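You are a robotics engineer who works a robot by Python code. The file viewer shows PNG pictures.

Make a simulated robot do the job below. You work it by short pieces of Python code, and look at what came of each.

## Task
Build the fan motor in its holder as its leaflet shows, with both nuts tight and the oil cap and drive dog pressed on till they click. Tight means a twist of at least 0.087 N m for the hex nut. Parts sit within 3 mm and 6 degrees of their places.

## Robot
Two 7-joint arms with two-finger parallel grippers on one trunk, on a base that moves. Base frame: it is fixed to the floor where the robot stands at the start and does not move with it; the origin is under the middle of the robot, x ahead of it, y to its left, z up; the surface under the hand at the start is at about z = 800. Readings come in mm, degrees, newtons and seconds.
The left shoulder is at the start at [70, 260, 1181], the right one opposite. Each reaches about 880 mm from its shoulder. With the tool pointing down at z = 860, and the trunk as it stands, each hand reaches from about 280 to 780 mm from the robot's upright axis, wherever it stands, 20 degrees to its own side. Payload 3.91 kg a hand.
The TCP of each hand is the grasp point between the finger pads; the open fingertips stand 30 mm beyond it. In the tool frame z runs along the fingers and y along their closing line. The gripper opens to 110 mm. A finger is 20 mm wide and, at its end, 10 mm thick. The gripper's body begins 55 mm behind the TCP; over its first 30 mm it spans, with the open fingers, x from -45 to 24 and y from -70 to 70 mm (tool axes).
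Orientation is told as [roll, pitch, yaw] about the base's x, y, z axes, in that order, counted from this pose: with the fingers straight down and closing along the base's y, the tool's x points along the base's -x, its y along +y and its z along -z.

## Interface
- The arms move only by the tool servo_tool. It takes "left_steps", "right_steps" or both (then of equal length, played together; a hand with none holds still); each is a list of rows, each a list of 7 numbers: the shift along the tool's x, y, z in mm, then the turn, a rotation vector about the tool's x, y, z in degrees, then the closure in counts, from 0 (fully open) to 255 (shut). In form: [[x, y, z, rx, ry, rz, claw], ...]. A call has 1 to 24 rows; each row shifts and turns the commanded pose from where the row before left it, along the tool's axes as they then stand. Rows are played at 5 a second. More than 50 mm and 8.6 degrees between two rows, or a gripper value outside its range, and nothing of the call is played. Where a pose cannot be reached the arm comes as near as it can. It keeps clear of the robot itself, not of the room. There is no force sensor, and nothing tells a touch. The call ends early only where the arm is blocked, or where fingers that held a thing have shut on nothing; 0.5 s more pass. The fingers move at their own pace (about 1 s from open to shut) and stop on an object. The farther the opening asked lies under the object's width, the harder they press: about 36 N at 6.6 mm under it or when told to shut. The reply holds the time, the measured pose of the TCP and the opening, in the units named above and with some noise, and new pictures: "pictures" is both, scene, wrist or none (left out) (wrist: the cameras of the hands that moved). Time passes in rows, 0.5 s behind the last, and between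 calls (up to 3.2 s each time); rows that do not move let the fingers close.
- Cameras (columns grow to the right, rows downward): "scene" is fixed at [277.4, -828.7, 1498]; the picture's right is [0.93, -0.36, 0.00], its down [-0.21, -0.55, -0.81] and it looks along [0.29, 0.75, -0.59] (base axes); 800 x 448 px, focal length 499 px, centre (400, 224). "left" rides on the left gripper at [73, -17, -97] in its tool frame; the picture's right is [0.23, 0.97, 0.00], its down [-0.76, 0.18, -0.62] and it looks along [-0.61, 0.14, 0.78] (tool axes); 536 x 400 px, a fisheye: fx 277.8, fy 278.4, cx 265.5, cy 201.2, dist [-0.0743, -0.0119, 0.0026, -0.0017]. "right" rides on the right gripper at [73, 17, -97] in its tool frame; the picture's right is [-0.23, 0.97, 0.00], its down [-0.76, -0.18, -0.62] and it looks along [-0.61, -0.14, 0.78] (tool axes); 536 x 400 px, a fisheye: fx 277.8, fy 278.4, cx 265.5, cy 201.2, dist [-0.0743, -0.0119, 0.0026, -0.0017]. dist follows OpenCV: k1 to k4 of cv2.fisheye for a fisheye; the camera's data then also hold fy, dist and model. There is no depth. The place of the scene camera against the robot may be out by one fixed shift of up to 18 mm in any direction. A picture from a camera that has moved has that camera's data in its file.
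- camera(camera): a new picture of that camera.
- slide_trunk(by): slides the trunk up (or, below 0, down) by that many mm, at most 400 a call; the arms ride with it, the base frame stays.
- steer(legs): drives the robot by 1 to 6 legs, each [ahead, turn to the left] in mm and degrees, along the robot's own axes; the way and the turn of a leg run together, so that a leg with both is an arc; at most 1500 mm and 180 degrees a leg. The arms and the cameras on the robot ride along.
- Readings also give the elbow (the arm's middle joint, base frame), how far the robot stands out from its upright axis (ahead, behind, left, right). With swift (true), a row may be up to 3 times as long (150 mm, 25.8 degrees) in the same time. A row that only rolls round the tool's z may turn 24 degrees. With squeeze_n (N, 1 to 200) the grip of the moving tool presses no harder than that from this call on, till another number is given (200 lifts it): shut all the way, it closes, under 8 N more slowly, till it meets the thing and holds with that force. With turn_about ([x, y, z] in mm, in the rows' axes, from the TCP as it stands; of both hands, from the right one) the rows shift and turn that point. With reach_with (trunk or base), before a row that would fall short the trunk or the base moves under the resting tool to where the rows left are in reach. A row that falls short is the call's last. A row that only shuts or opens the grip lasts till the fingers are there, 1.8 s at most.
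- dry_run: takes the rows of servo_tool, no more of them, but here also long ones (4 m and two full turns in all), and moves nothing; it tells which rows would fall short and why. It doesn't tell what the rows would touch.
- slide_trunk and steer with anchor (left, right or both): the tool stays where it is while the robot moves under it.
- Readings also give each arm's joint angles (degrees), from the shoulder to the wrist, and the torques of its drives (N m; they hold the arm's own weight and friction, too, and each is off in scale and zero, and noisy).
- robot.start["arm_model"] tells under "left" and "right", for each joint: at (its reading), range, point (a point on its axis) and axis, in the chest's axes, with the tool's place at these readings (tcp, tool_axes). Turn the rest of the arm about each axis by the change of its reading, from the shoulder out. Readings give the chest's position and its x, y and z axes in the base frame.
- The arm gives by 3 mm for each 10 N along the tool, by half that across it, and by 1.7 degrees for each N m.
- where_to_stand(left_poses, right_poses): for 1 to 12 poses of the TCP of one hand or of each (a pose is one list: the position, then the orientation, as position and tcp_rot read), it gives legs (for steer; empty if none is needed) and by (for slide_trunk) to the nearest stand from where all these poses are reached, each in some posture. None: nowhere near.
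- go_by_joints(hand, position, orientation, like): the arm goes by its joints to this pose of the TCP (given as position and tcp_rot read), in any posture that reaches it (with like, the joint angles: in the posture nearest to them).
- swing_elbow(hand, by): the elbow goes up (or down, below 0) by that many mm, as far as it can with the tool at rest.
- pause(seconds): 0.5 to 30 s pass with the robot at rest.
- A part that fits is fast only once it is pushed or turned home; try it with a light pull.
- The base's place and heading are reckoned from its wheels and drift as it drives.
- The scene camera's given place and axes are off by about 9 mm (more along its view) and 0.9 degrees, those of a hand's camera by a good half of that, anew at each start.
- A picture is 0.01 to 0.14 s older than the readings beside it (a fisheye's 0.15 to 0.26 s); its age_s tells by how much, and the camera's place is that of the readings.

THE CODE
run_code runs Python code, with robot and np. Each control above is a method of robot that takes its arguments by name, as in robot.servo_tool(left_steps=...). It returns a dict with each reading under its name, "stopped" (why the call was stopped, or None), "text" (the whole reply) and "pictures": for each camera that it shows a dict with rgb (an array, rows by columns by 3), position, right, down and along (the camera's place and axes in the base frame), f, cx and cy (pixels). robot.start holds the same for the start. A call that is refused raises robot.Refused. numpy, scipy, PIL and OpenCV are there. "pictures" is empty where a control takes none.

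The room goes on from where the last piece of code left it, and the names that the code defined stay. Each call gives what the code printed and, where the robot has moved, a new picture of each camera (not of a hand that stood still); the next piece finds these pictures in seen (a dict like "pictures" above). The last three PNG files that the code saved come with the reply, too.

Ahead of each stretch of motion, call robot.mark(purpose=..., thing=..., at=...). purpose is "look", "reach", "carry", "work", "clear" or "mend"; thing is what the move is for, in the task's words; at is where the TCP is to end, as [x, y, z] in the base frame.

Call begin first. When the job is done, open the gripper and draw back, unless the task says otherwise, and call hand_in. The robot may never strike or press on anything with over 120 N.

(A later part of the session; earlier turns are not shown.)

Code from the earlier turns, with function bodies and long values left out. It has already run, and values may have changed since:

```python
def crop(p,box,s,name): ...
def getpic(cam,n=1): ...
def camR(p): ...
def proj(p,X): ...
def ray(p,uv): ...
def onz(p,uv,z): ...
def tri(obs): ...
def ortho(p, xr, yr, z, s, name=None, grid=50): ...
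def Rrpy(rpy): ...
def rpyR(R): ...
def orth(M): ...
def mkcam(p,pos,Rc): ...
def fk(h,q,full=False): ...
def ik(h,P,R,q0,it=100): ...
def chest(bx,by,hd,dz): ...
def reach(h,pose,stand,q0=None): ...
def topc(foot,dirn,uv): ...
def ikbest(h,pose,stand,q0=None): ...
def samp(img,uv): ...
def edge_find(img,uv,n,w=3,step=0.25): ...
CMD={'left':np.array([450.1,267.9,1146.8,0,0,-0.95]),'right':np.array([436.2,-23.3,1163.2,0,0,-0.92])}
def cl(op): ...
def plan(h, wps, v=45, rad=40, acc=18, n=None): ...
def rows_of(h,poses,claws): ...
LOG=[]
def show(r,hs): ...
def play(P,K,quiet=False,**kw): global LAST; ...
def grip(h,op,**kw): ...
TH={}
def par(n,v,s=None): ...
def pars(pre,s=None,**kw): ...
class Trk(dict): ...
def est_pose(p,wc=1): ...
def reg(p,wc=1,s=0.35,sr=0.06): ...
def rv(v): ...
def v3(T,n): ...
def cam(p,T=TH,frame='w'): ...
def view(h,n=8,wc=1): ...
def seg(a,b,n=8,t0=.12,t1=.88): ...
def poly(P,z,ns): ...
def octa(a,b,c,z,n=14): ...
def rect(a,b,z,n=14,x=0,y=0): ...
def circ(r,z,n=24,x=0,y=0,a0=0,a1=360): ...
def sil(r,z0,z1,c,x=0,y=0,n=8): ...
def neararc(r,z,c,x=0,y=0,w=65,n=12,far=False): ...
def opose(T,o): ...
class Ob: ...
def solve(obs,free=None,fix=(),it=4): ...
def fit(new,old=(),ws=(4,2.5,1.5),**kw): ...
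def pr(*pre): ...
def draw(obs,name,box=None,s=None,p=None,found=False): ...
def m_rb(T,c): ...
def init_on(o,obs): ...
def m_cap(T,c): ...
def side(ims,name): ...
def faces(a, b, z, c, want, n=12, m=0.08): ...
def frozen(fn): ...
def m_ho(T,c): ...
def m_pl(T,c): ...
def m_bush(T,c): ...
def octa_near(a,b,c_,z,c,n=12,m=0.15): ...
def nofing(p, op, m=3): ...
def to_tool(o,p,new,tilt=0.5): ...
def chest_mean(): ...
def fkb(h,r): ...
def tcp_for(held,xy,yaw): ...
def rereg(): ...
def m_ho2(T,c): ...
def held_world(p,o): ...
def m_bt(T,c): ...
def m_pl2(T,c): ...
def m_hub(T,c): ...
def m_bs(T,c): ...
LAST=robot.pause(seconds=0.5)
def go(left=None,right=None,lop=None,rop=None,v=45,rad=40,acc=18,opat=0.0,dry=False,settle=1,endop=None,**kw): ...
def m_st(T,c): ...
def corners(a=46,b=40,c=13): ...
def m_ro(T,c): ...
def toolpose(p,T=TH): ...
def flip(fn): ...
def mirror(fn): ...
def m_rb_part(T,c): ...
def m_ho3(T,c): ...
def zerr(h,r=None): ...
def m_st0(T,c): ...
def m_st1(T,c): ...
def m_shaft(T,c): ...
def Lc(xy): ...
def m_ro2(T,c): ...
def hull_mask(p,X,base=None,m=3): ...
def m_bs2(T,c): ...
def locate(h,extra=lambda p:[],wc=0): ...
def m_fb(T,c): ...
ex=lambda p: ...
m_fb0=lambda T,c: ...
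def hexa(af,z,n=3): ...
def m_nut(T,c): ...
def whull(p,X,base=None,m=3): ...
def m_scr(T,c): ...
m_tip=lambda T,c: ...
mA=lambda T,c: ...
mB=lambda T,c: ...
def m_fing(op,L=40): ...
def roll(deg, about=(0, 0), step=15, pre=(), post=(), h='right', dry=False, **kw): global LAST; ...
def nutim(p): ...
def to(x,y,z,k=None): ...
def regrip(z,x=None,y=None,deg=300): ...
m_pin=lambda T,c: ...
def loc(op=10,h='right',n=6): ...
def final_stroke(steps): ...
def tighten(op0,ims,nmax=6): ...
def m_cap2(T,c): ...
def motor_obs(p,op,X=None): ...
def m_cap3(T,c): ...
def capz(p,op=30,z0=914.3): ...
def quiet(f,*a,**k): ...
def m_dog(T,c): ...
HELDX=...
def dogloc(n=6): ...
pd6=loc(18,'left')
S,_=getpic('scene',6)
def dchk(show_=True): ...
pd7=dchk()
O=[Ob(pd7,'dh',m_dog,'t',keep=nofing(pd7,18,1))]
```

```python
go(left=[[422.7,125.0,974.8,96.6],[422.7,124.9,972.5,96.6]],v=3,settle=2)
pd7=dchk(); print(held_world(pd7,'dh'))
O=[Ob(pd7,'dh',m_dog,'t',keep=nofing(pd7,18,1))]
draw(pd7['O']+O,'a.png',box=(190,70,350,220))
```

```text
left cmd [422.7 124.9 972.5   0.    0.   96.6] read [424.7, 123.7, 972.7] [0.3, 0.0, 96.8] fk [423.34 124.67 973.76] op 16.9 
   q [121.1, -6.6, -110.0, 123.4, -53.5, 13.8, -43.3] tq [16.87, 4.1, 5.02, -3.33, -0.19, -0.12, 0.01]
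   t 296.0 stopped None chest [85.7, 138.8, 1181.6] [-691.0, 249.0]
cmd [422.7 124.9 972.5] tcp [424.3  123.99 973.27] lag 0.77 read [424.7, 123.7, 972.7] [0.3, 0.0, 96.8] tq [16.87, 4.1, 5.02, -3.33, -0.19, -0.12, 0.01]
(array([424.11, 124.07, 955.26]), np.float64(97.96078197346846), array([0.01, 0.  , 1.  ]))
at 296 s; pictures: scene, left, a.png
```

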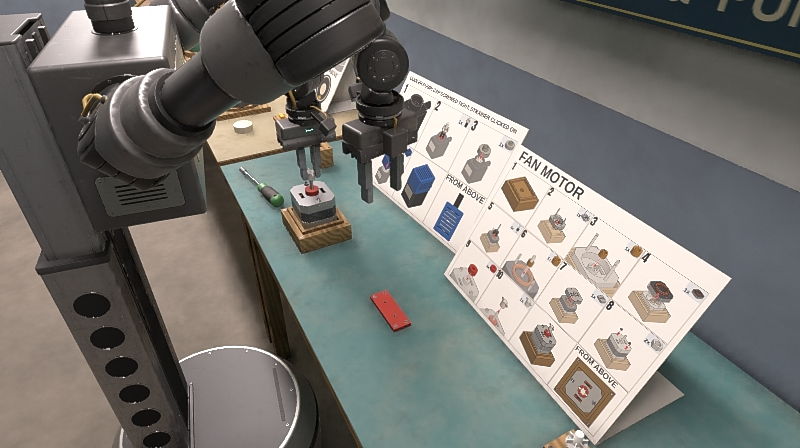

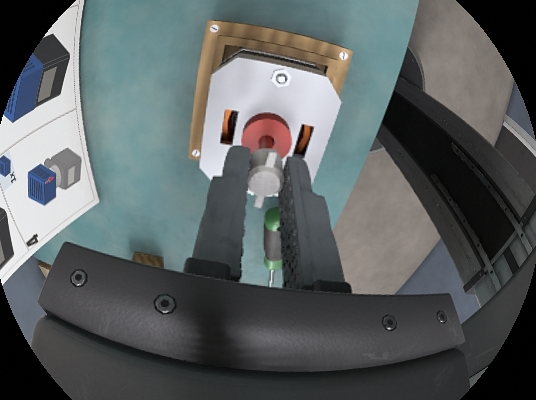

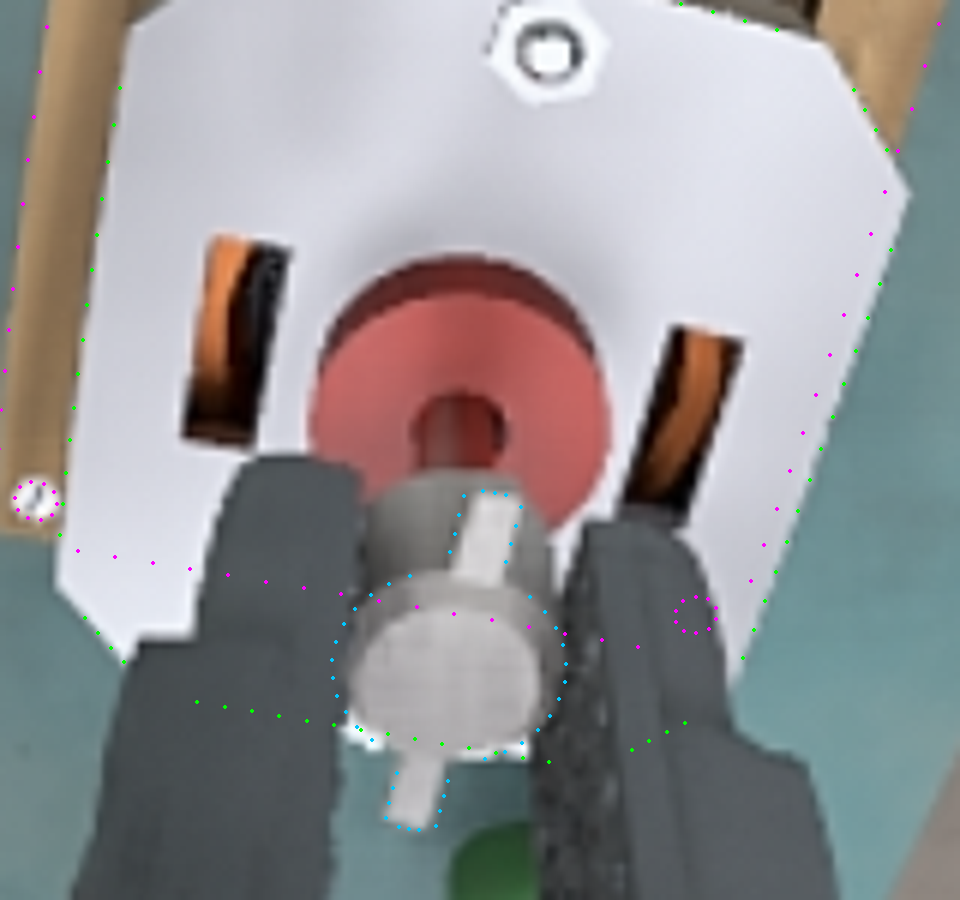

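```python
robot.mark(purpose='work',thing='drive dog',at=[423.2,123.3,966.0])
for z in (970.5,968.5,967,965.5,964):
    go(left=[[422.25,124.4,z,96.6]],v=3,settle=1,quiet=True)
    pd7=dchk()
    if toolpose(pd7)[0][2]-z>1.9: break
print(held_world(pd7,'dh'))
O=[Ob(pd7,'dh',m_dog,'t',keep=nofing(pd7,18,1))]
draw(pd7['O']+O,'a.png',box=(190,70,350,220))
```

```text
cmd [422.25 124.4  970.5 ] tcp [424.21 123.97 972.36] lag 1.86 read [422.8, 124.4, 971.1] [0.3, 0.1, 96.8] tq [17.61, 3.81, 4.4, -4.08, -0.25, -0.3, 0.09]
cmd [422.25 124.4  968.5 ] tcp [423.61 124.   969.97] lag 1.47 read [422.6, 125.3, 968.6] [0.3, 0.1, 96.8] tq [16.66, 2.82, 5.02, -3.1, -0.21, 0.02, 0.06]
cmd [422.25 124.4  967.  ] tcp [423.14 124.08 968.3 ] lag 1.30 read [421.4, 124.5, 967.5] [0.3, 0.1, 96.8] tq [17.41, 3.59, 4.87, -2.82, -0.08, 0.15, 0.08]
cmd [422.25 124.4  965.5 ] tcp [422.71 123.87 967.23] lag 1.73 read [421.6, 124.2, 967.4] [0.2, 0.1, 96.8] tq [15.98, 2.86, 4.41, -3.4, -0.14, 0.09, 0.05]
cmd [422.25 124.4  964.  ] tcp [422.91 123.88 966.69] lag 2.69 read [423.0, 124.3, 966.3] [0.2, 0.1, 96.8] tq [15.64, 3.0, 3.81, -4.0, -0.06, -0.04, -0.04]
(array([422.8 , 123.94, 948.67]), np.float64(97.99074812194058), array([0., 0., 1.]))
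at 299 s; pictures: scene, left, a.png
```

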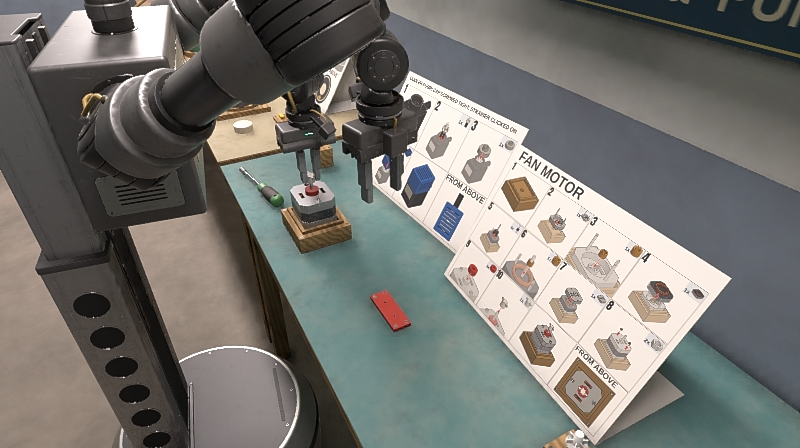

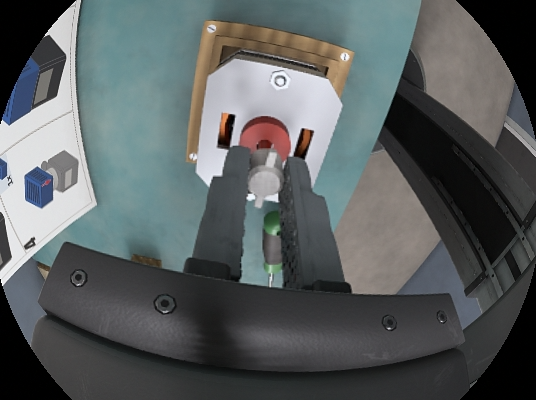

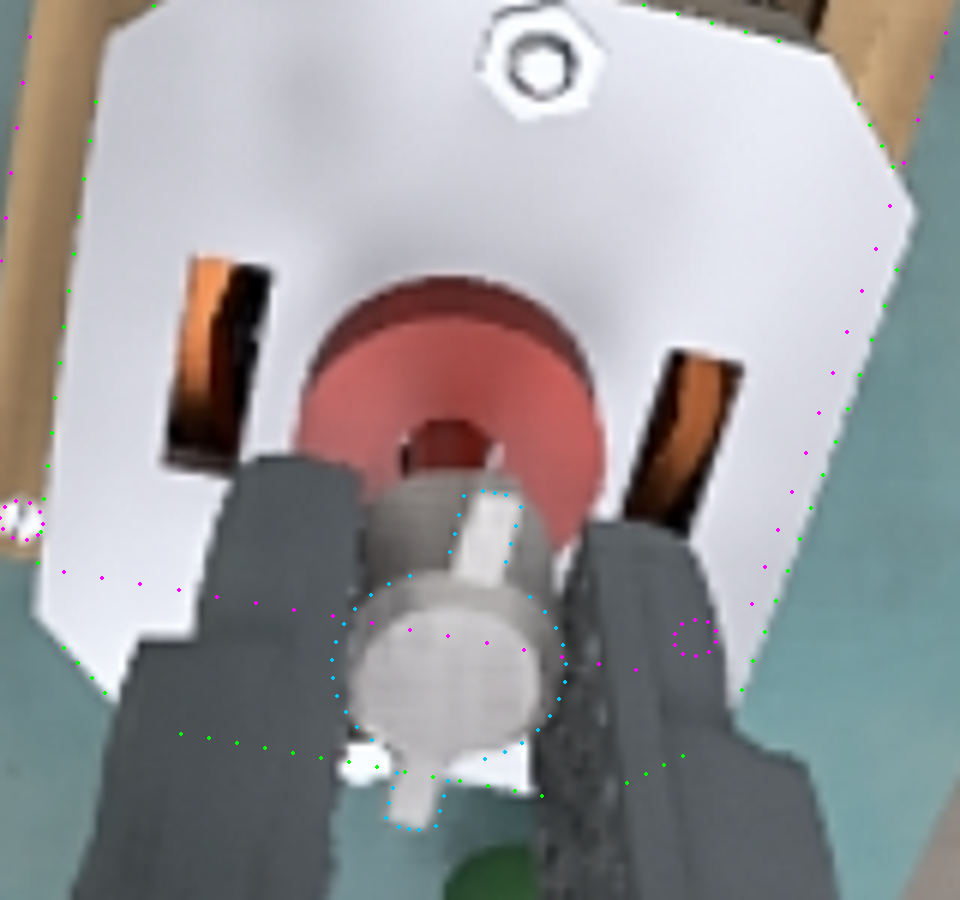

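```python
def slip(p):
    pars('dq.',x=TH['dh.x'],y=TH['dh.y'],z=TH['dh.z'],a=TH['dh.a'])
    O=[Ob(p,'dq',m_dog,'t',keep=nofing(p,18,1))]; quiet(fit,O,free=['dq.z','dq.y','dq.a']); print('   dog in hand z %.2f y %.2f a %.2f'%(TH['dq.z'],TH['dq.y'],TH['dq.a']),'dog z %.2f'%(toolpose(p)[0][2]+TH['dq.z'])); return O
slip(pd7); prev=toolpose(pd7)[0][2]
for z in (963,962,961,960):
    go(left=[[422.3,124.2,z,96.6]],v=3,settle=1,quiet=True)
    pd7=dchk(); O=slip(pd7); cur=toolpose(pd7)[0][2]
    if prev-cur>0.8: print('jump'); break
    prev=cur
draw(pd7['O']+O,'a.png',box=(190,70,350,220))
```

```text
dog in hand z -18.25 y -0.11 a -0.66 dog z 948.43
cmd [422.3 124.2 963. ] tcp [423.16 123.64 966.29] lag 3.29 read [423.0, 124.2, 966.3] [0.2, 0.1, 96.8] tq [14.63, 2.19, 3.57, -2.96, -0.09, -0.21, 0.08]
   dog in hand z -18.21 y -0.17 a -0.81 dog z 948.08
cmd [422.3 124.2 962. ] tcp [423.46 123.23 966.25] lag 4.25 read [423.3, 124.0, 966.8] [0.2, 0.0, 96.8] tq [15.12, 1.95, 3.04, -3.14, -0.01, -0.6, 0.07]
   dog in hand z -18.23 y -0.12 a -0.30 dog z 948.02
cmd [422.3 124.2 961. ] tcp [423.59 122.87 966.42] lag 5.42 read [423.1, 123.9, 966.8] [0.2, 0.0, 97.0] tq [14.2, 1.51, 3.36, -2.43, 0.03, -0.43, 0.06]
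   dog in hand z -18.30 y -0.07 a -0.40 dog z 948.13
cmd [422.3 124.2 960. ] tcp [423.28 122.79 966.49] lag 6.49 read [423.0, 123.8, 966.8] [0.2, 0.1, 97.0] tq [12.79, 1.43, 1.78, -1.8, 0.05, -0.55, 0.16]
   dog in hand z -18.29 y -0.06 a -0.56 dog z 948.19
at 301 s; pictures: scene, a.png
```

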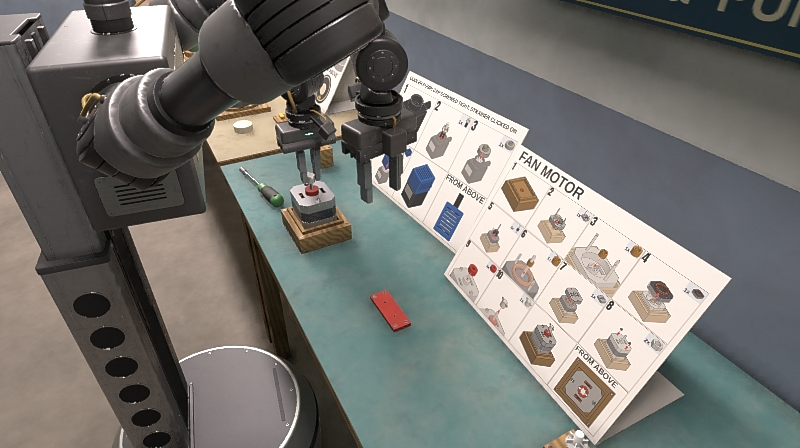

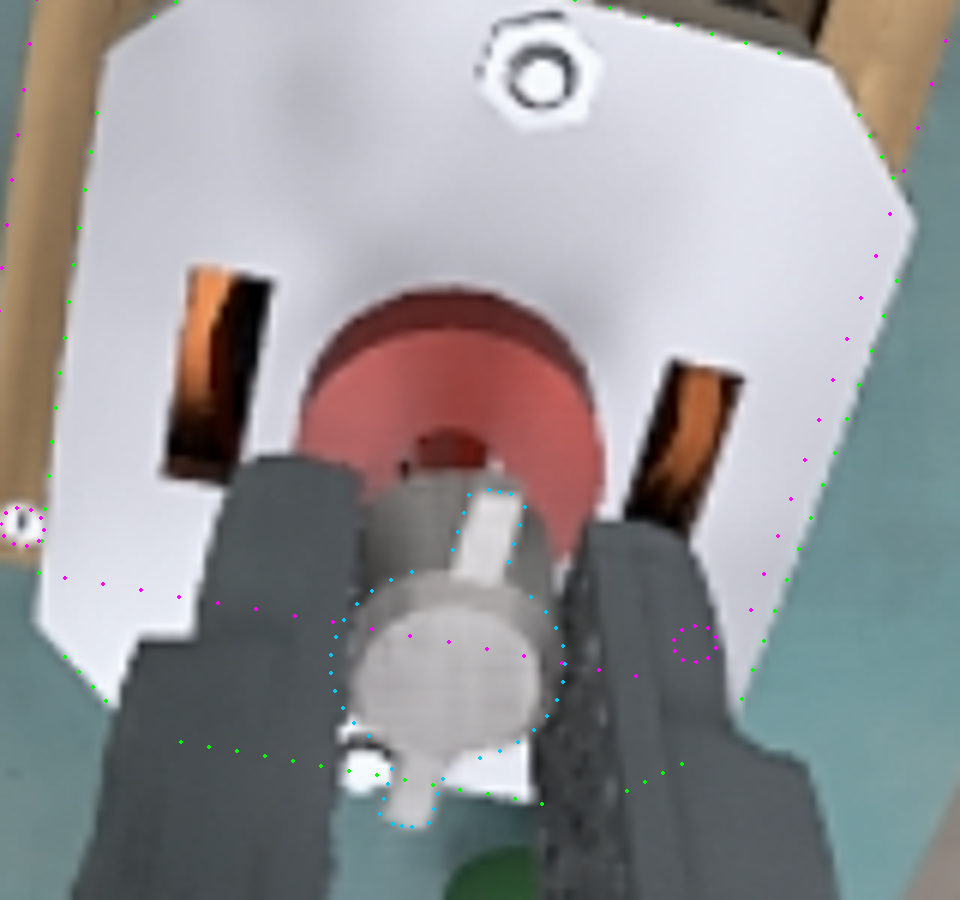

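```python
prev=toolpose(pd7)[0][2]
for z in (958.7,957.4,956):
    go(left=[[422.3,124.3,z,96.6]],v=3,settle=1,quiet=True)
    pd7=dchk(); O=slip(pd7); cur=toolpose(pd7)[0][2]
    if prev-cur>0.7: print('jump'); break
    prev=cur
draw(pd7['O']+O,'a.png',box=(190,70,350,220))
```

```text
cmd [422.3 124.3 958.7] tcp [423.09 122.75 966.39] lag 7.69 read [422.9, 123.7, 966.7] [0.1, 0.1, 97.0] tq [11.59, 0.5, 1.4, -2.3, 0.16, -0.56, 0.0]
   dog in hand z -18.22 y -0.12 a -0.78 dog z 948.17
cmd [422.3 124.3 957.4] tcp [423.   122.68 966.22] lag 8.82 read [422.8, 123.7, 966.6] [0.1, 0.1, 97.0] tq [12.45, 1.0, 1.29, -1.46, 0.21, -0.4, 0.09]
   dog in hand z -18.20 y -0.08 a -0.71 dog z 948.02
cmd [422.3 124.3 956. ] tcp [423.05 122.74 965.58] lag 9.58 read [421.9, 122.0, 964.0] [0.1, 0.3, 96.8] tq [11.76, 0.42, 0.5, -1.26, -0.08, -0.34, 0.04]
   dog in hand z -17.76 y -0.04 a -0.04 dog z 947.82
at 302 s; pictures: scene, a.png
```

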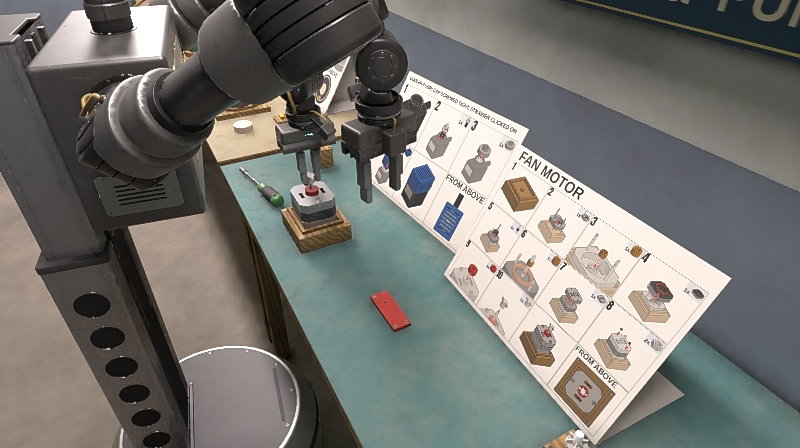

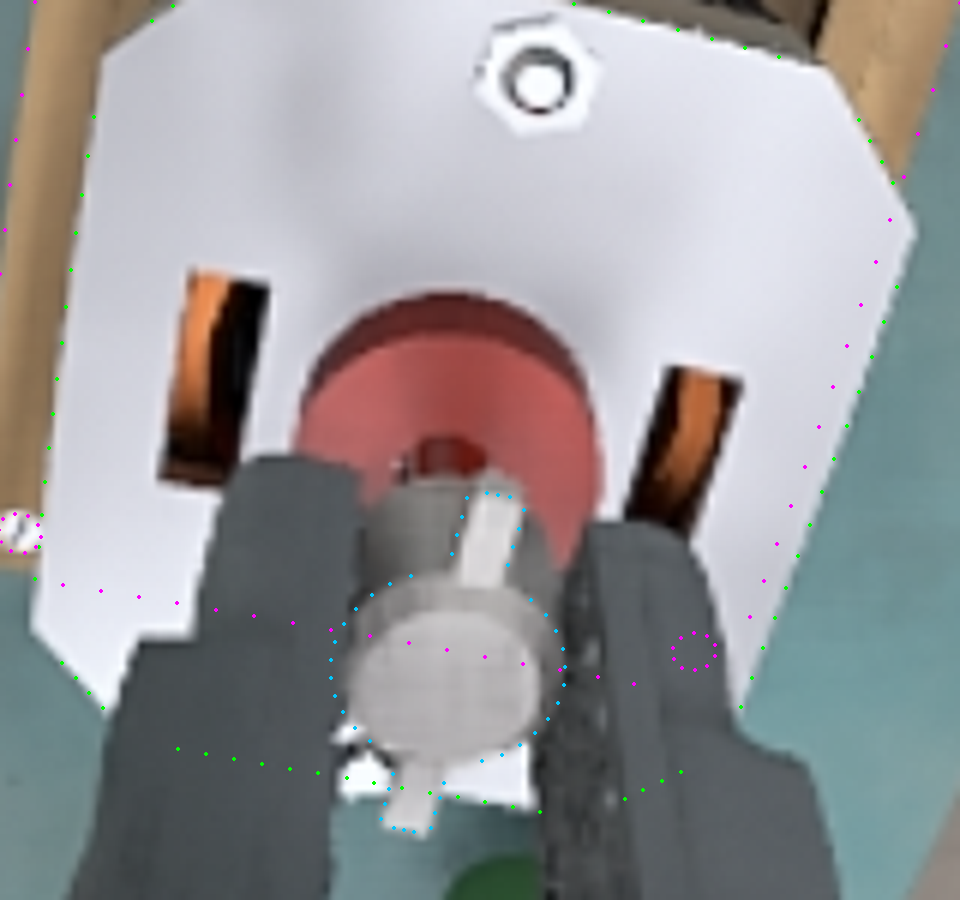

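```python
pd8=dchk(); O=slip(pd8)
pars('dq.',x=TH['dh.x'],y=TH['dh.y'],z=-17,a=0)
O=[Ob(pd8,'dq',m_dog,'t',keep=nofing(pd8,18,1))]; fit(O,free=['dq.z','dq.y','dq.a']); pr('dq')
draw(pd8['O']+O,'a.png',box=(190,70,350,220))
S,_=getpic('scene',8); crop(S,(280,150,345,235),10,'s.png'); crop(S,(440,250,640,430),6,'l.png')
```

```text
cmd [422.3 124.3 956. ] tcp [423.04 122.74 965.58] lag 9.58 read [421.9, 122.0, 964.0] [0.1, 0.3, 96.8] tq [11.76, 0.42, 0.5, -1.26, -0.08, -0.34, 0.04]
   dog in hand z -17.76 y -0.04 a -0.03 dog z 947.82
rms [('L50', 'dq', 28, 0.54)]
dq.x=0.09(-1.00) dq.y=-0.02(0.07) dq.z=-17.76(0.12) dq.a=-0.12(0.30)
at 302 s; pictures: a.png, s.png, l.png
```

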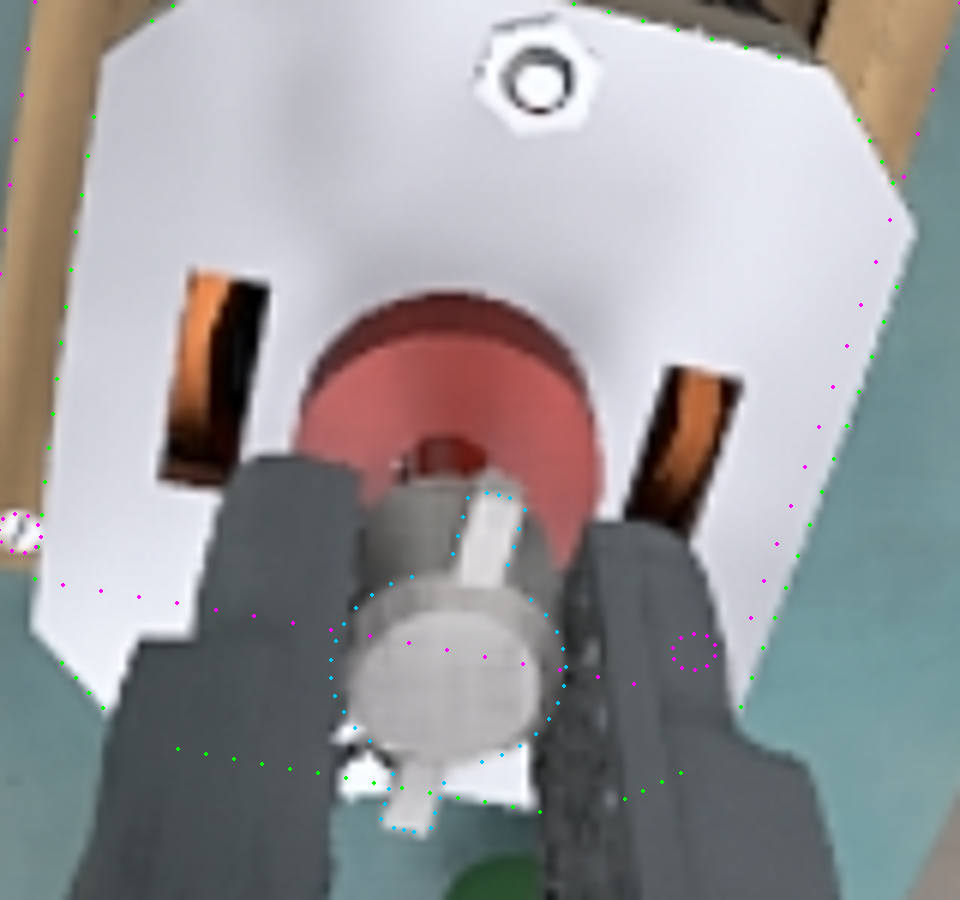

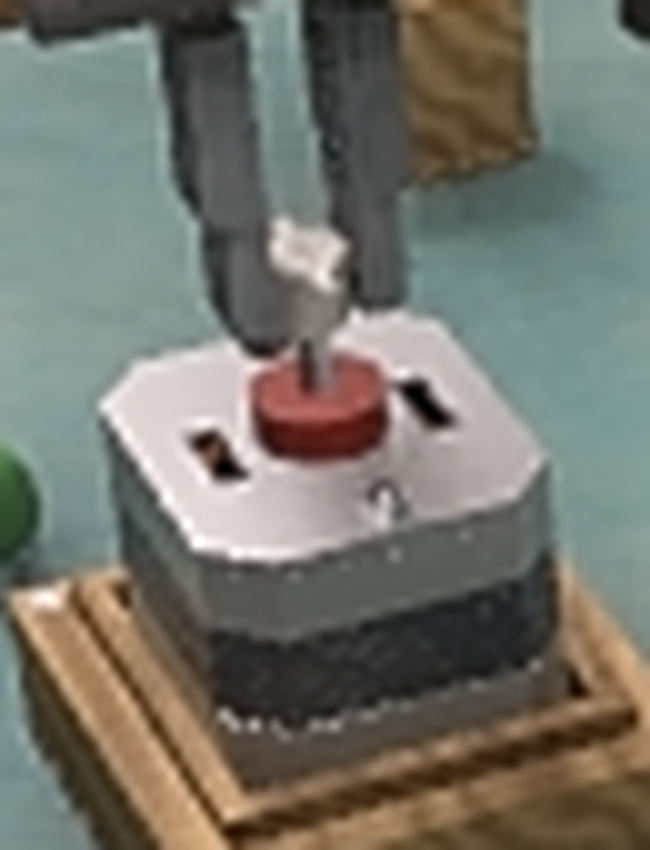

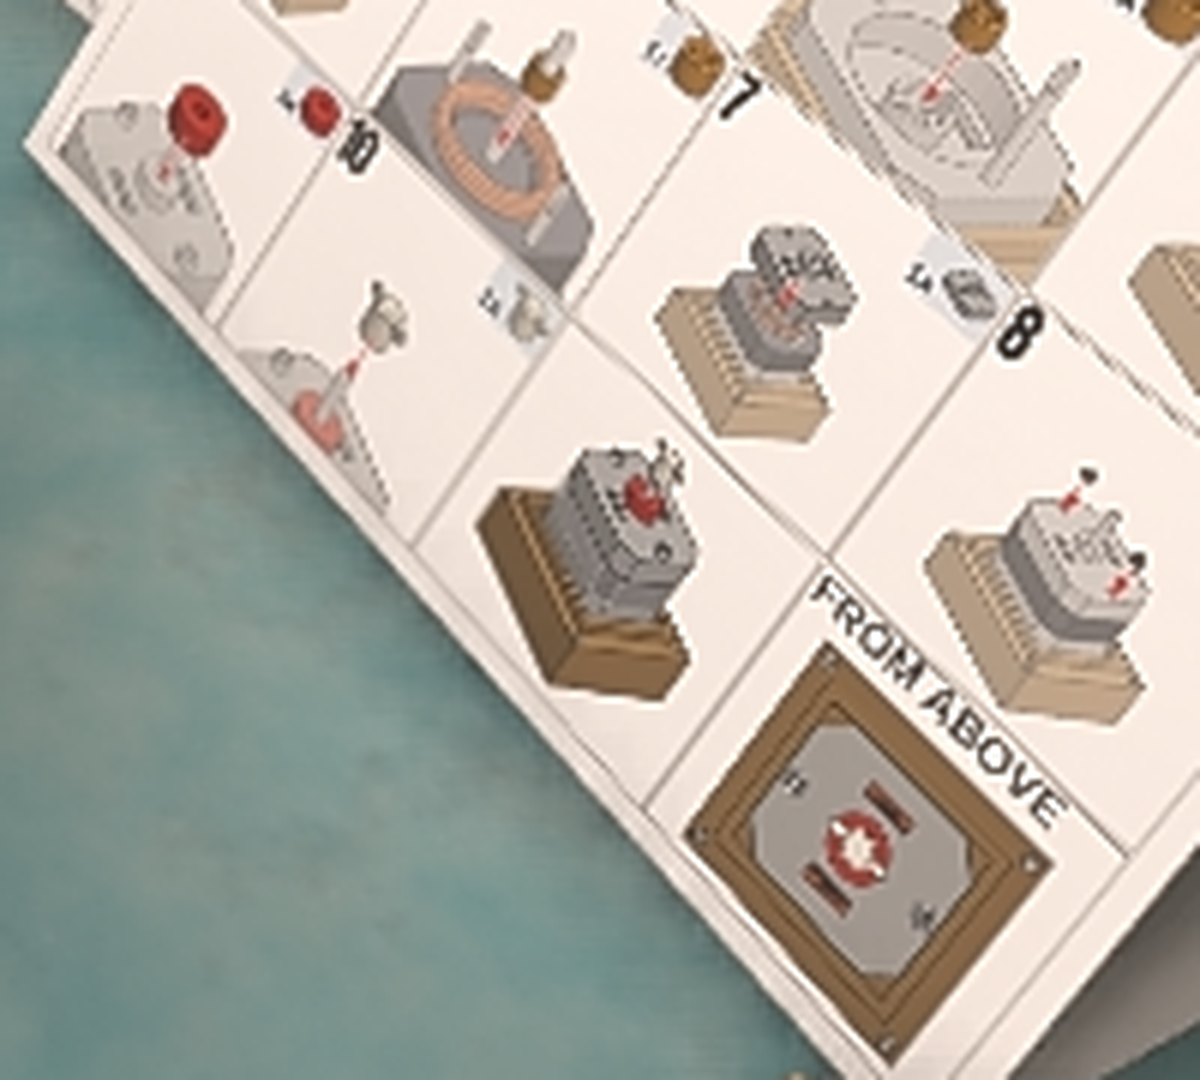

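```python
for z in (964.0,965.5,966.5):
    go(left=[[422.5,124.1,z,96.6]],v=5,settle=1,quiet=True)
    pd7=dchk(); O=slip(pd7)
    if toolpose(pd7)[0][2]-z<-1.0: break
draw(pd7['O']+O,'a.png',box=(190,70,350,220))
```

```text
cmd [422.5 124.1 964. ] tcp [423.73 122.82 964.91] lag 0.91 read [423.8, 123.6, 965.2] [0.5, 0.3, 96.9] tq [17.3, 4.68, 4.45, -3.17, -0.47, 0.16, 0.0]
   dog in hand z -16.40 y -0.16 a -0.55 dog z 948.51
cmd [422.5 124.1 965.5] tcp [423.92 122.87 965.02] lag -0.48 read [423.8, 123.5, 965.3] [0.4, 0.0, 96.7] tq [18.01, 5.02, 4.16, -3.9, -0.58, -0.1, -0.01]
   dog in hand z -16.38 y -0.17 a -0.52 dog z 948.64
cmd [422.5 124.1 966.5] tcp [423.83 123.08 965.73] lag -0.77 read [422.4, 123.0, 966.2] [0.4, -0.1, 96.7] tq [20.02, 5.15, 5.78, -4.21, -0.47, -0.03, 0.11]
   dog in hand z -16.35 y -0.16 a -0.47 dog z 949.37
at 304 s; pictures: scene, a.png
```

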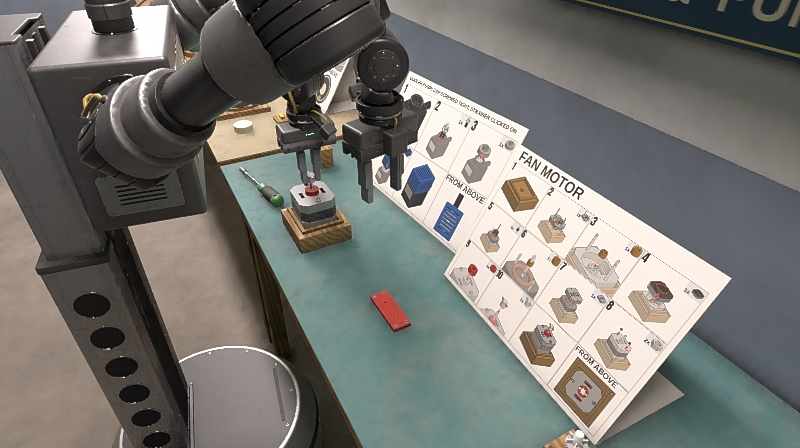

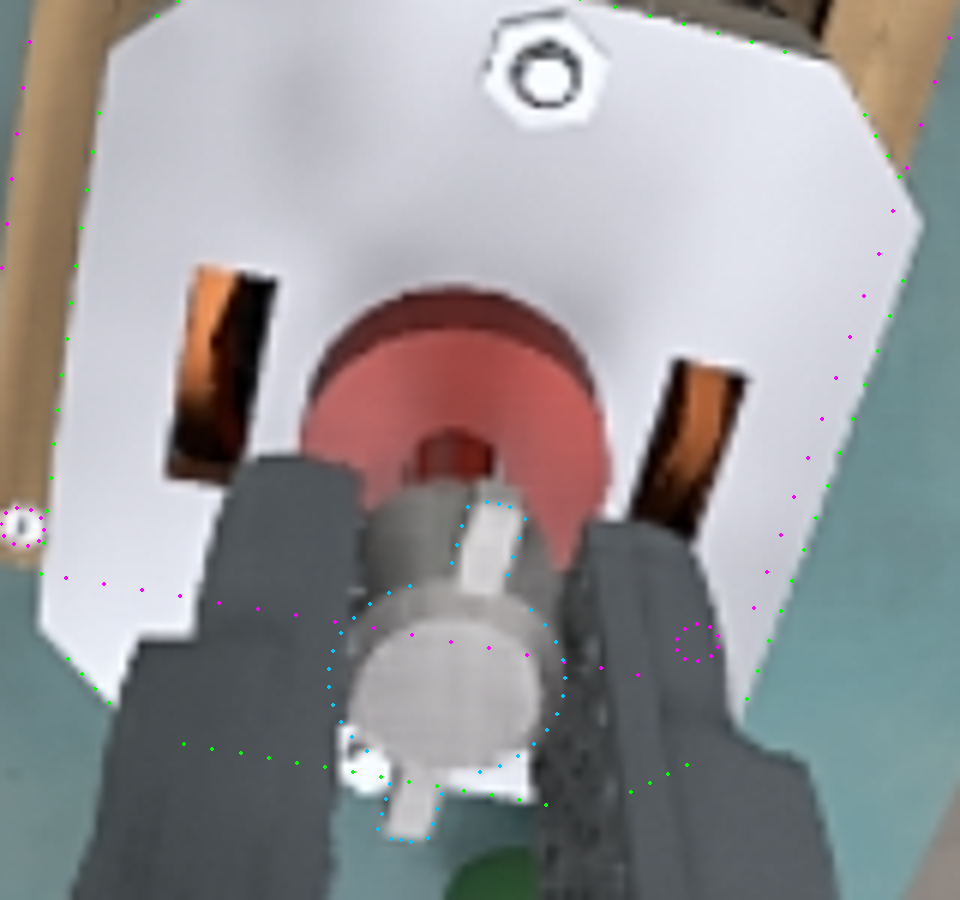

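```python
go(left=[[422.5,124.1,967.5,96.6]],v=5,settle=2,quiet=True)
pd9=dchk(); O=slip(pd9)
draw(pd9['O']+O,'a.png',box=(190,70,350,220))
```

```text
cmd [422.5 124.1 967.5] tcp [423.95 122.65 967.47] lag -0.03 read [422.5, 123.0, 968.7] [0.1, -0.1, 96.9] tq [17.64, 3.77, 4.69, -3.65, -0.23, -0.04, -0.05]
   dog in hand z -16.37 y -0.16 a -0.48 dog z 951.10
at 305 s; pictures: scene, left, a.png
```

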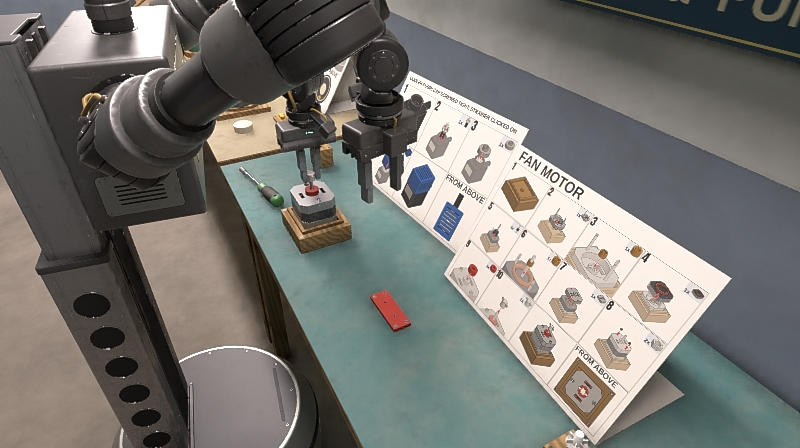

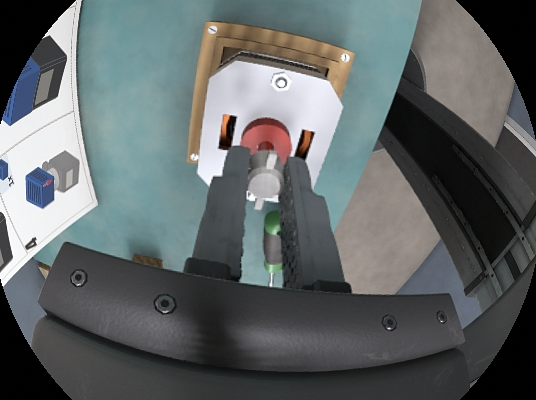

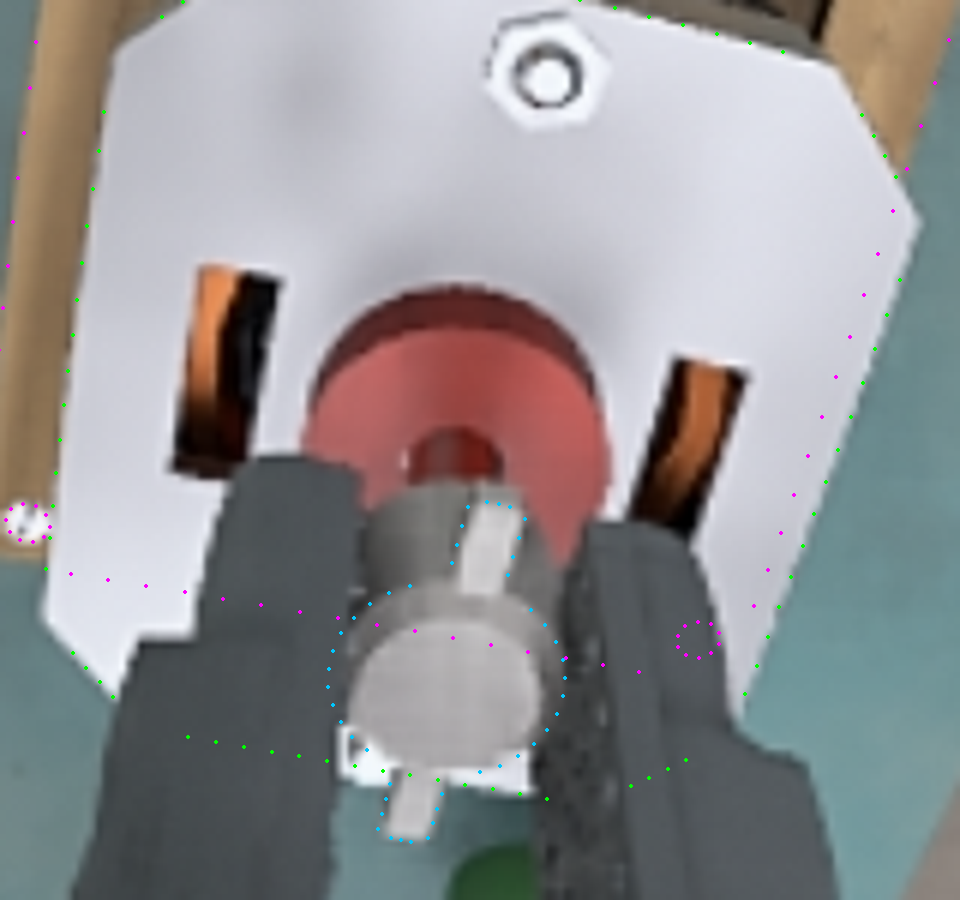

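```python
free=[l for c,l in LOG if 292<l['clock']<298.2]; print(len(free))
T0=np.mean([l['left_joint torques'] for l in free],0); SD=np.array([.5,.45,.35,.5,.08,.15,.06])
def force(l):
    P,RR,pts,axs=fk('left',l['left_joint angles'],True); C,Rc=chest_mean(); Pd=P+RR[:,2]*25
    J=np.array([Rc@np.cross(a,Pd-p)/1000 for a,p in zip(axs,pts)])
    A=J/SD[:,None]; b=(np.array(l['left_joint torques'])-T0)/SD
    A=np.vstack([A,[[1/5,0,0],[0,1/5,0]]]); b=np.r_[b,0,0]
    F=np.linalg.lstsq(A,b,rcond=None)[0]; return F,np.sqrt(np.diag(np.linalg.inv(A.T@A)))
for c,l in LOG:
    if l['clock']>292: print(l['clock'],c['left'][2],*[np.round(x,1) for x in force(l)],l['left_opening'])
```

```text
8
292.9 988.0 [ 0.2 -0.3  0.5] [0.5 0.5 1.2] 16.9
293.7 981.5 [0.2 0.4 2.6] [0.5 0.5 1.2] 16.9
295.1 975.5 [ 0. -0.  0.] [0.5 0.5 1.3] 16.9
296.0 972.5 [ 0.2 -0.1  0.4] [0.5 0.5 1.3] 16.9
296.6 970.5 [ 1.2 -0.6 -0.6] [0.5 0.5 1.3] 16.9
297.1 968.5 [-0.4  0.2 -0.8] [0.5 0.5 1.3] 16.9
297.5 967.0 [-1.   0.4  0.9] [0.5 0.5 1.3] 16.9
298.1 965.5 [-0.5  0.1 -3.1] [0.5 0.5 1.3] 16.9
298.6 964.0 [ 0.2 -0.6 -5.3] [0.5 0.5 1.3] 16.9
299.1 963.0 [ 0.2 -0.8 -8.6] [0.5 0.5 1.3] 16.9
299.7 962.0 [  1.4  -1.9 -10.5] [0.5 0.5 1.3] 16.9
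300.2 961.0 [  0.4  -1.5 -11.3] [0.5 0.5 1.3] 16.9
300.7 960.0 [  0.8  -1.8 -17.5] [0.5 0.5 1.3] 16.9
301.2 958.7 [  0.8  -2.4 -21.3] [0.5 0.5 1.3] 16.9
301.7 957.4 [  0.   -1.7 -19.4] [0.5 0.5 1.3] 16.9
302.3 956.0 [  0.5  -0.9 -22.3] [0.5 0.5 1.3] 17.4
302.9 964.0 [0.  1.4 1.5] [0.5 0.5 1.3] 17.2
303.4 965.5 [1.4 0.9 1.7] [0.5 0.5 1.3] 17.2
304.0 966.5 [0.8 0.8 8.7] [0.5 0.5 1.3] 17.2
304.8 967.5 [0.2 0.1 0.8] [0.5 0.5 1.3] 17.2
at 305 s; pictures: none, as the robot has not moved
```

```python
TH['dh.z']=-16.37; TH['dh.y']=-0.1; TH['dh.a']=0.3
HELDX=HELDX+np.array([0,0,1.6])
robot.mark(purpose='mend',thing='drive dog',at=[423.2,123.3,980.0])
go(left=[[422.2,124.4,992,96.9]],v=12,settle=0,quiet=True)
go(left=[[422.1,124.5,980,96.9]],v=8,settle=2,quiet=True)
pd10=dchk(); O=slip(pd10); print(held_world(pd10,'dh'),force(LAST)[0])
draw(pd10['O']+O,'a.png',box=(190,70,350,220))
```

```text
cmd [422.1 124.5 980. ] tcp [423.36 123.52 980.64] lag 0.64 read [422.4, 123.1, 980.4] [0.3, -0.2, 96.8] tq [18.13, 4.23, 5.25, -3.09, -0.2, -0.01, 0.04]
   dog in hand z -16.52 y 0.12 a -0.60 dog z 964.12
(array([423.37, 123.67, 964.27]), np.float64(97.16948658231114), array([ 0.01, -0.  ,  1.  ])) [-0.23  0.35  3.21]
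at 307 s; pictures: scene, left, a.png
```

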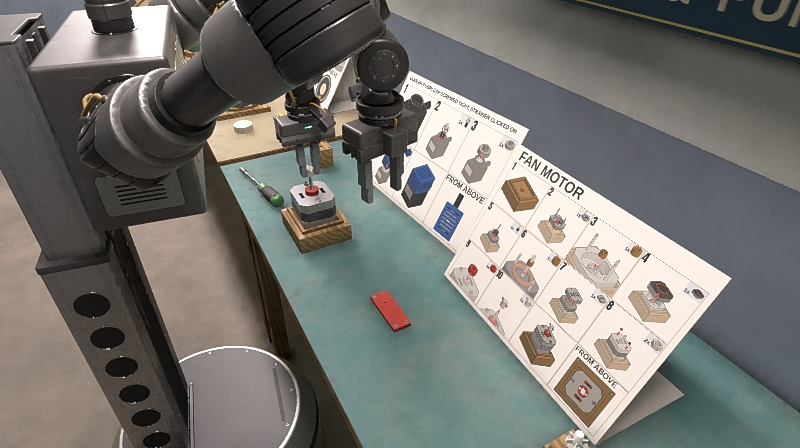

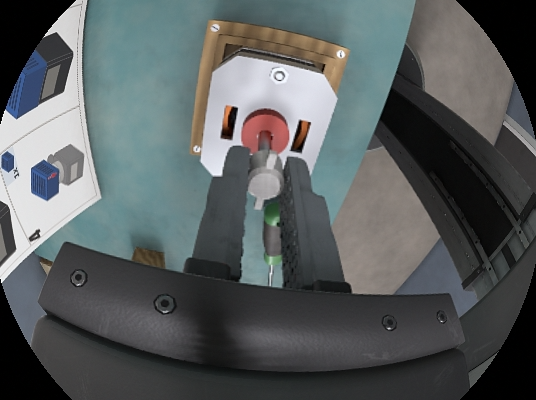

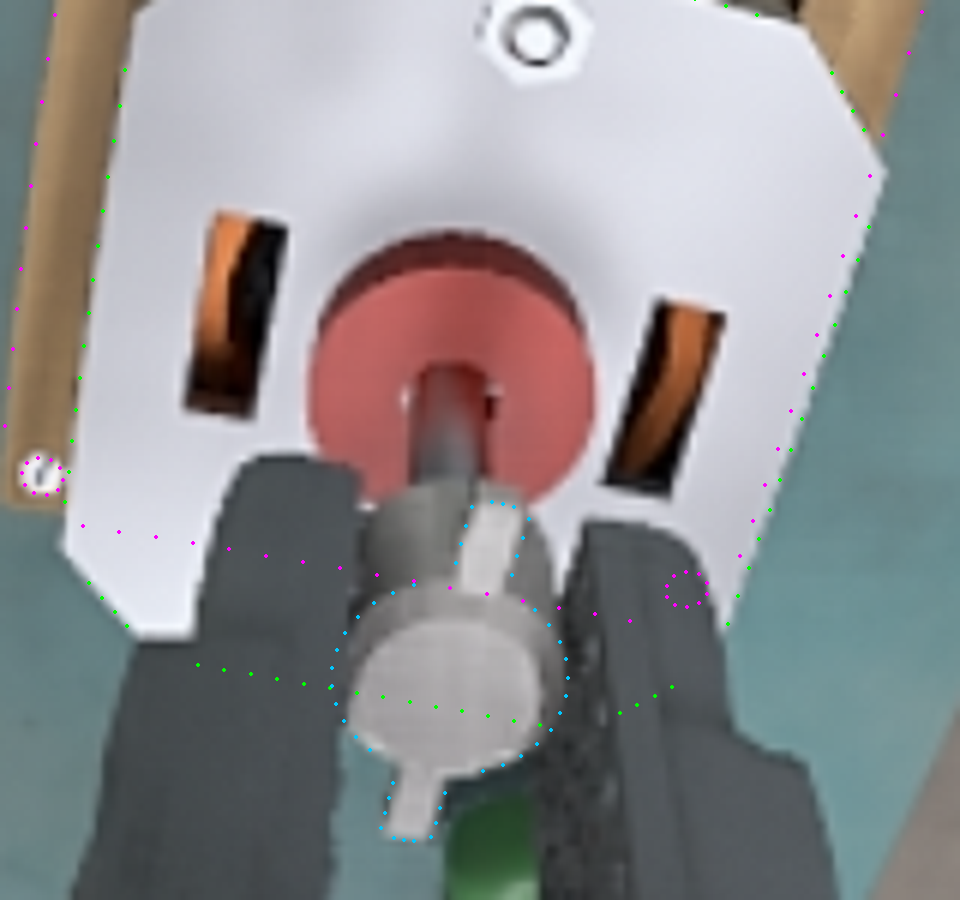

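```python
robot.mark(purpose='work',thing='drive dog',at=[423.2,123.3,964.6])
go(left=[[422.2,124.4,972,97.2]],v=4,settle=0,quiet=True)
F=force(LAST)[0]; print(F,LAST['left_position'])
assert F[2]>-6
go(left=[[422.25,124.3,964.5,97.3]],v=4,settle=1,quiet=True)
pd11=dchk(); O=slip(pd11); print(force(LAST)[0])
assert toolpose(pd11)[0][2]<968
for z in (962.5,960.5,958.5,956.0):
    go(left=[[422.3,124.3,z,97.3]],v=3,settle=1,quiet=True)
    pd11=dchk(); O=slip(pd11); print(force(LAST)[0],LAST['left_opening'])
draw(pd11['O']+O,'a.png',box=(190,70,350,220))
```

```text
[ 0.54 -0.04  1.46] [422.0, 124.2, 971.9]
cmd [422.25 124.3  964.5 ] tcp [423.69 123.9  967.12] lag 2.62 read [423.1, 124.4, 965.5] [0.1, -0.1, 97.3] tq [17.33, 4.38, 4.58, -2.89, -0.37, -0.11, 0.0]
   dog in hand z -16.25 y -0.11 a -0.33 dog z 950.87
[0.44 0.56 0.6 ]
cmd [422.3 124.3 962.5] tcp [423.29 123.9  965.07] lag 2.57 read [422.9, 123.9, 965.2] [0.1, 0.0, 97.2] tq [16.3, 3.47, 3.35, -2.43, -0.38, 0.18, 0.02]
   dog in hand z -16.34 y -0.16 a -0.57 dog z 948.73
[-0.34  1.31 -3.89] 17.2
cmd [422.3 124.3 960.5] tcp [423.13 123.89 964.73] lag 4.23 read [422.5, 124.1, 965.1] [0.0, 0.1, 97.2] tq [14.82, 1.77, 2.25, -0.63, -0.36, 0.54, 0.13]
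   dog in hand z -16.33 y -0.13 a -0.22 dog z 948.39
[-2.    2.51 -9.44] 17.2
cmd [422.3 124.3 958.5] tcp [422.93 123.71 964.88] lag 6.38 read [422.6, 124.0, 965.1] [0.0, 0.0, 97.2] tq [12.53, 0.56, 0.18, -1.23, -0.21, 0.01, 0.09]
   dog in hand z -16.38 y -0.13 a -0.34 dog z 948.50
[ -0.22   0.42 -20.56] 17.2
cmd [422.3 124.3 956. ] tcp [423.22 123.61 964.62] lag 8.62 read [422.4, 124.6, 963.6] [0.0, 0.0, 97.4] tq [11.35, 0.15, 0.27, -0.84, -0.2, -0.16, 0.09]
   dog in hand z -16.34 y -0.13 a -0.10 dog z 948.28
[  0.04   0.   -23.01] 16.8
at 311 s; pictures: scene, left, a.png
```

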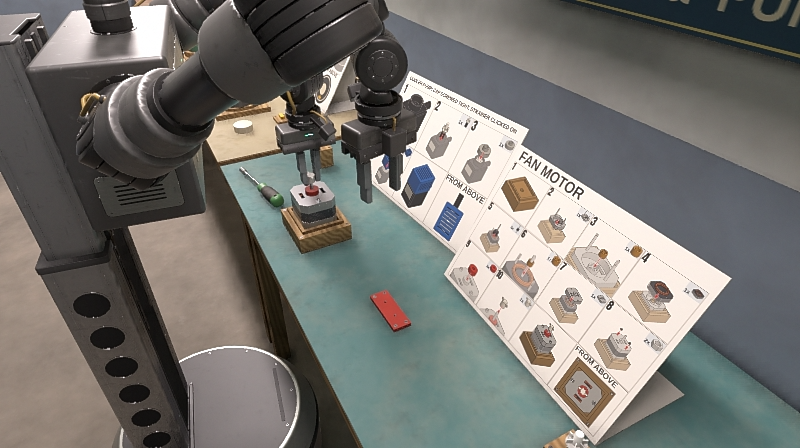

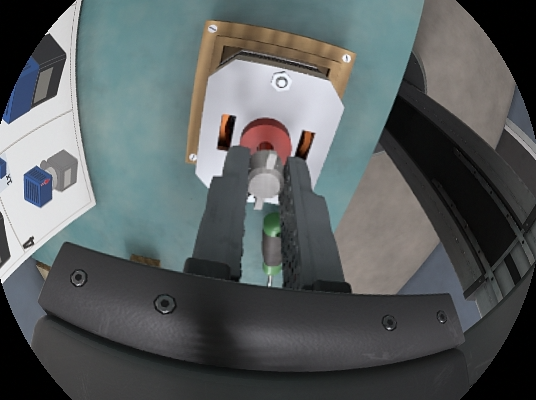

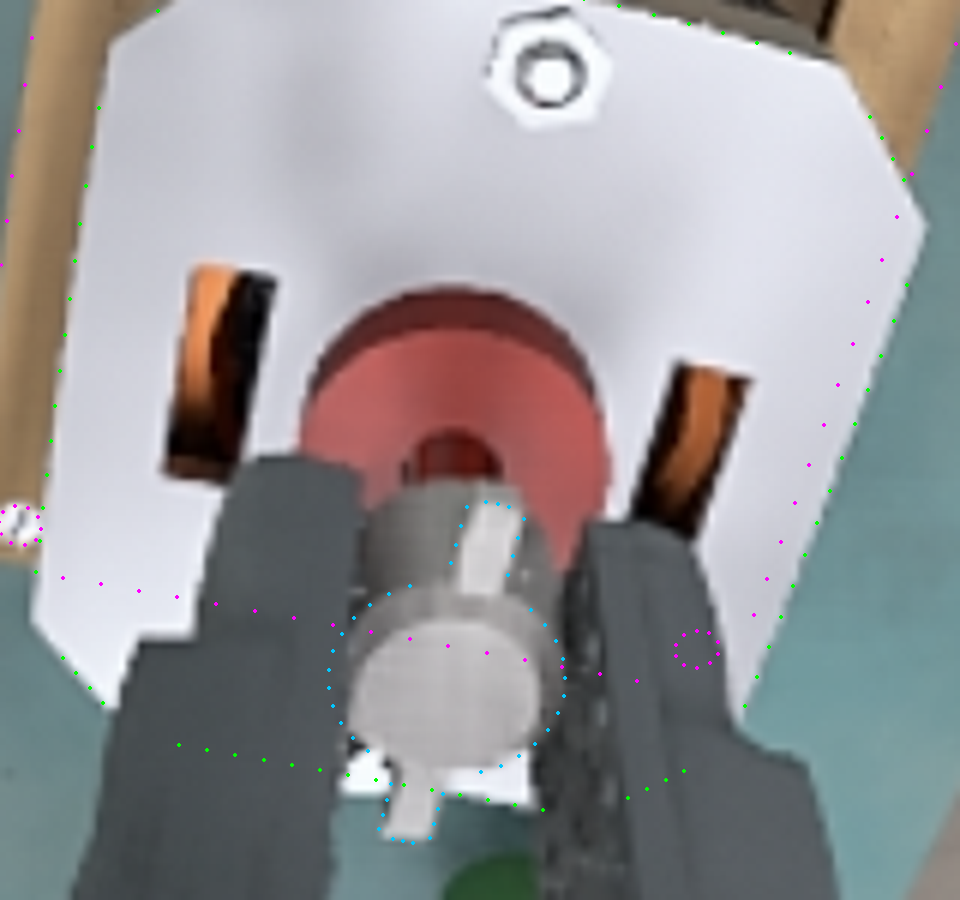

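```python
go(left=[[422.3,124.3,962.0,97.3]],v=5,settle=2,quiet=True)
pd12=dchk(); O=slip(pd12); print(force(LAST)[0],LAST['left_opening'])
draw(pd12['O']+O,'a.png',box=(190,70,350,220))
```

```text
cmd [422.3 124.3 962. ] tcp [423.47 123.75 963.98] lag 1.98 read [422.7, 124.8, 963.6] [0.0, 0.2, 97.3] tq [16.02, 3.31, 3.12, -2.24, -0.48, -0.19, -0.03]
   dog in hand z -15.75 y -0.20 a -0.16 dog z 948.23
[ 0.85  0.7  -5.91] 17.0
at 312 s; pictures: scene, a.png
```

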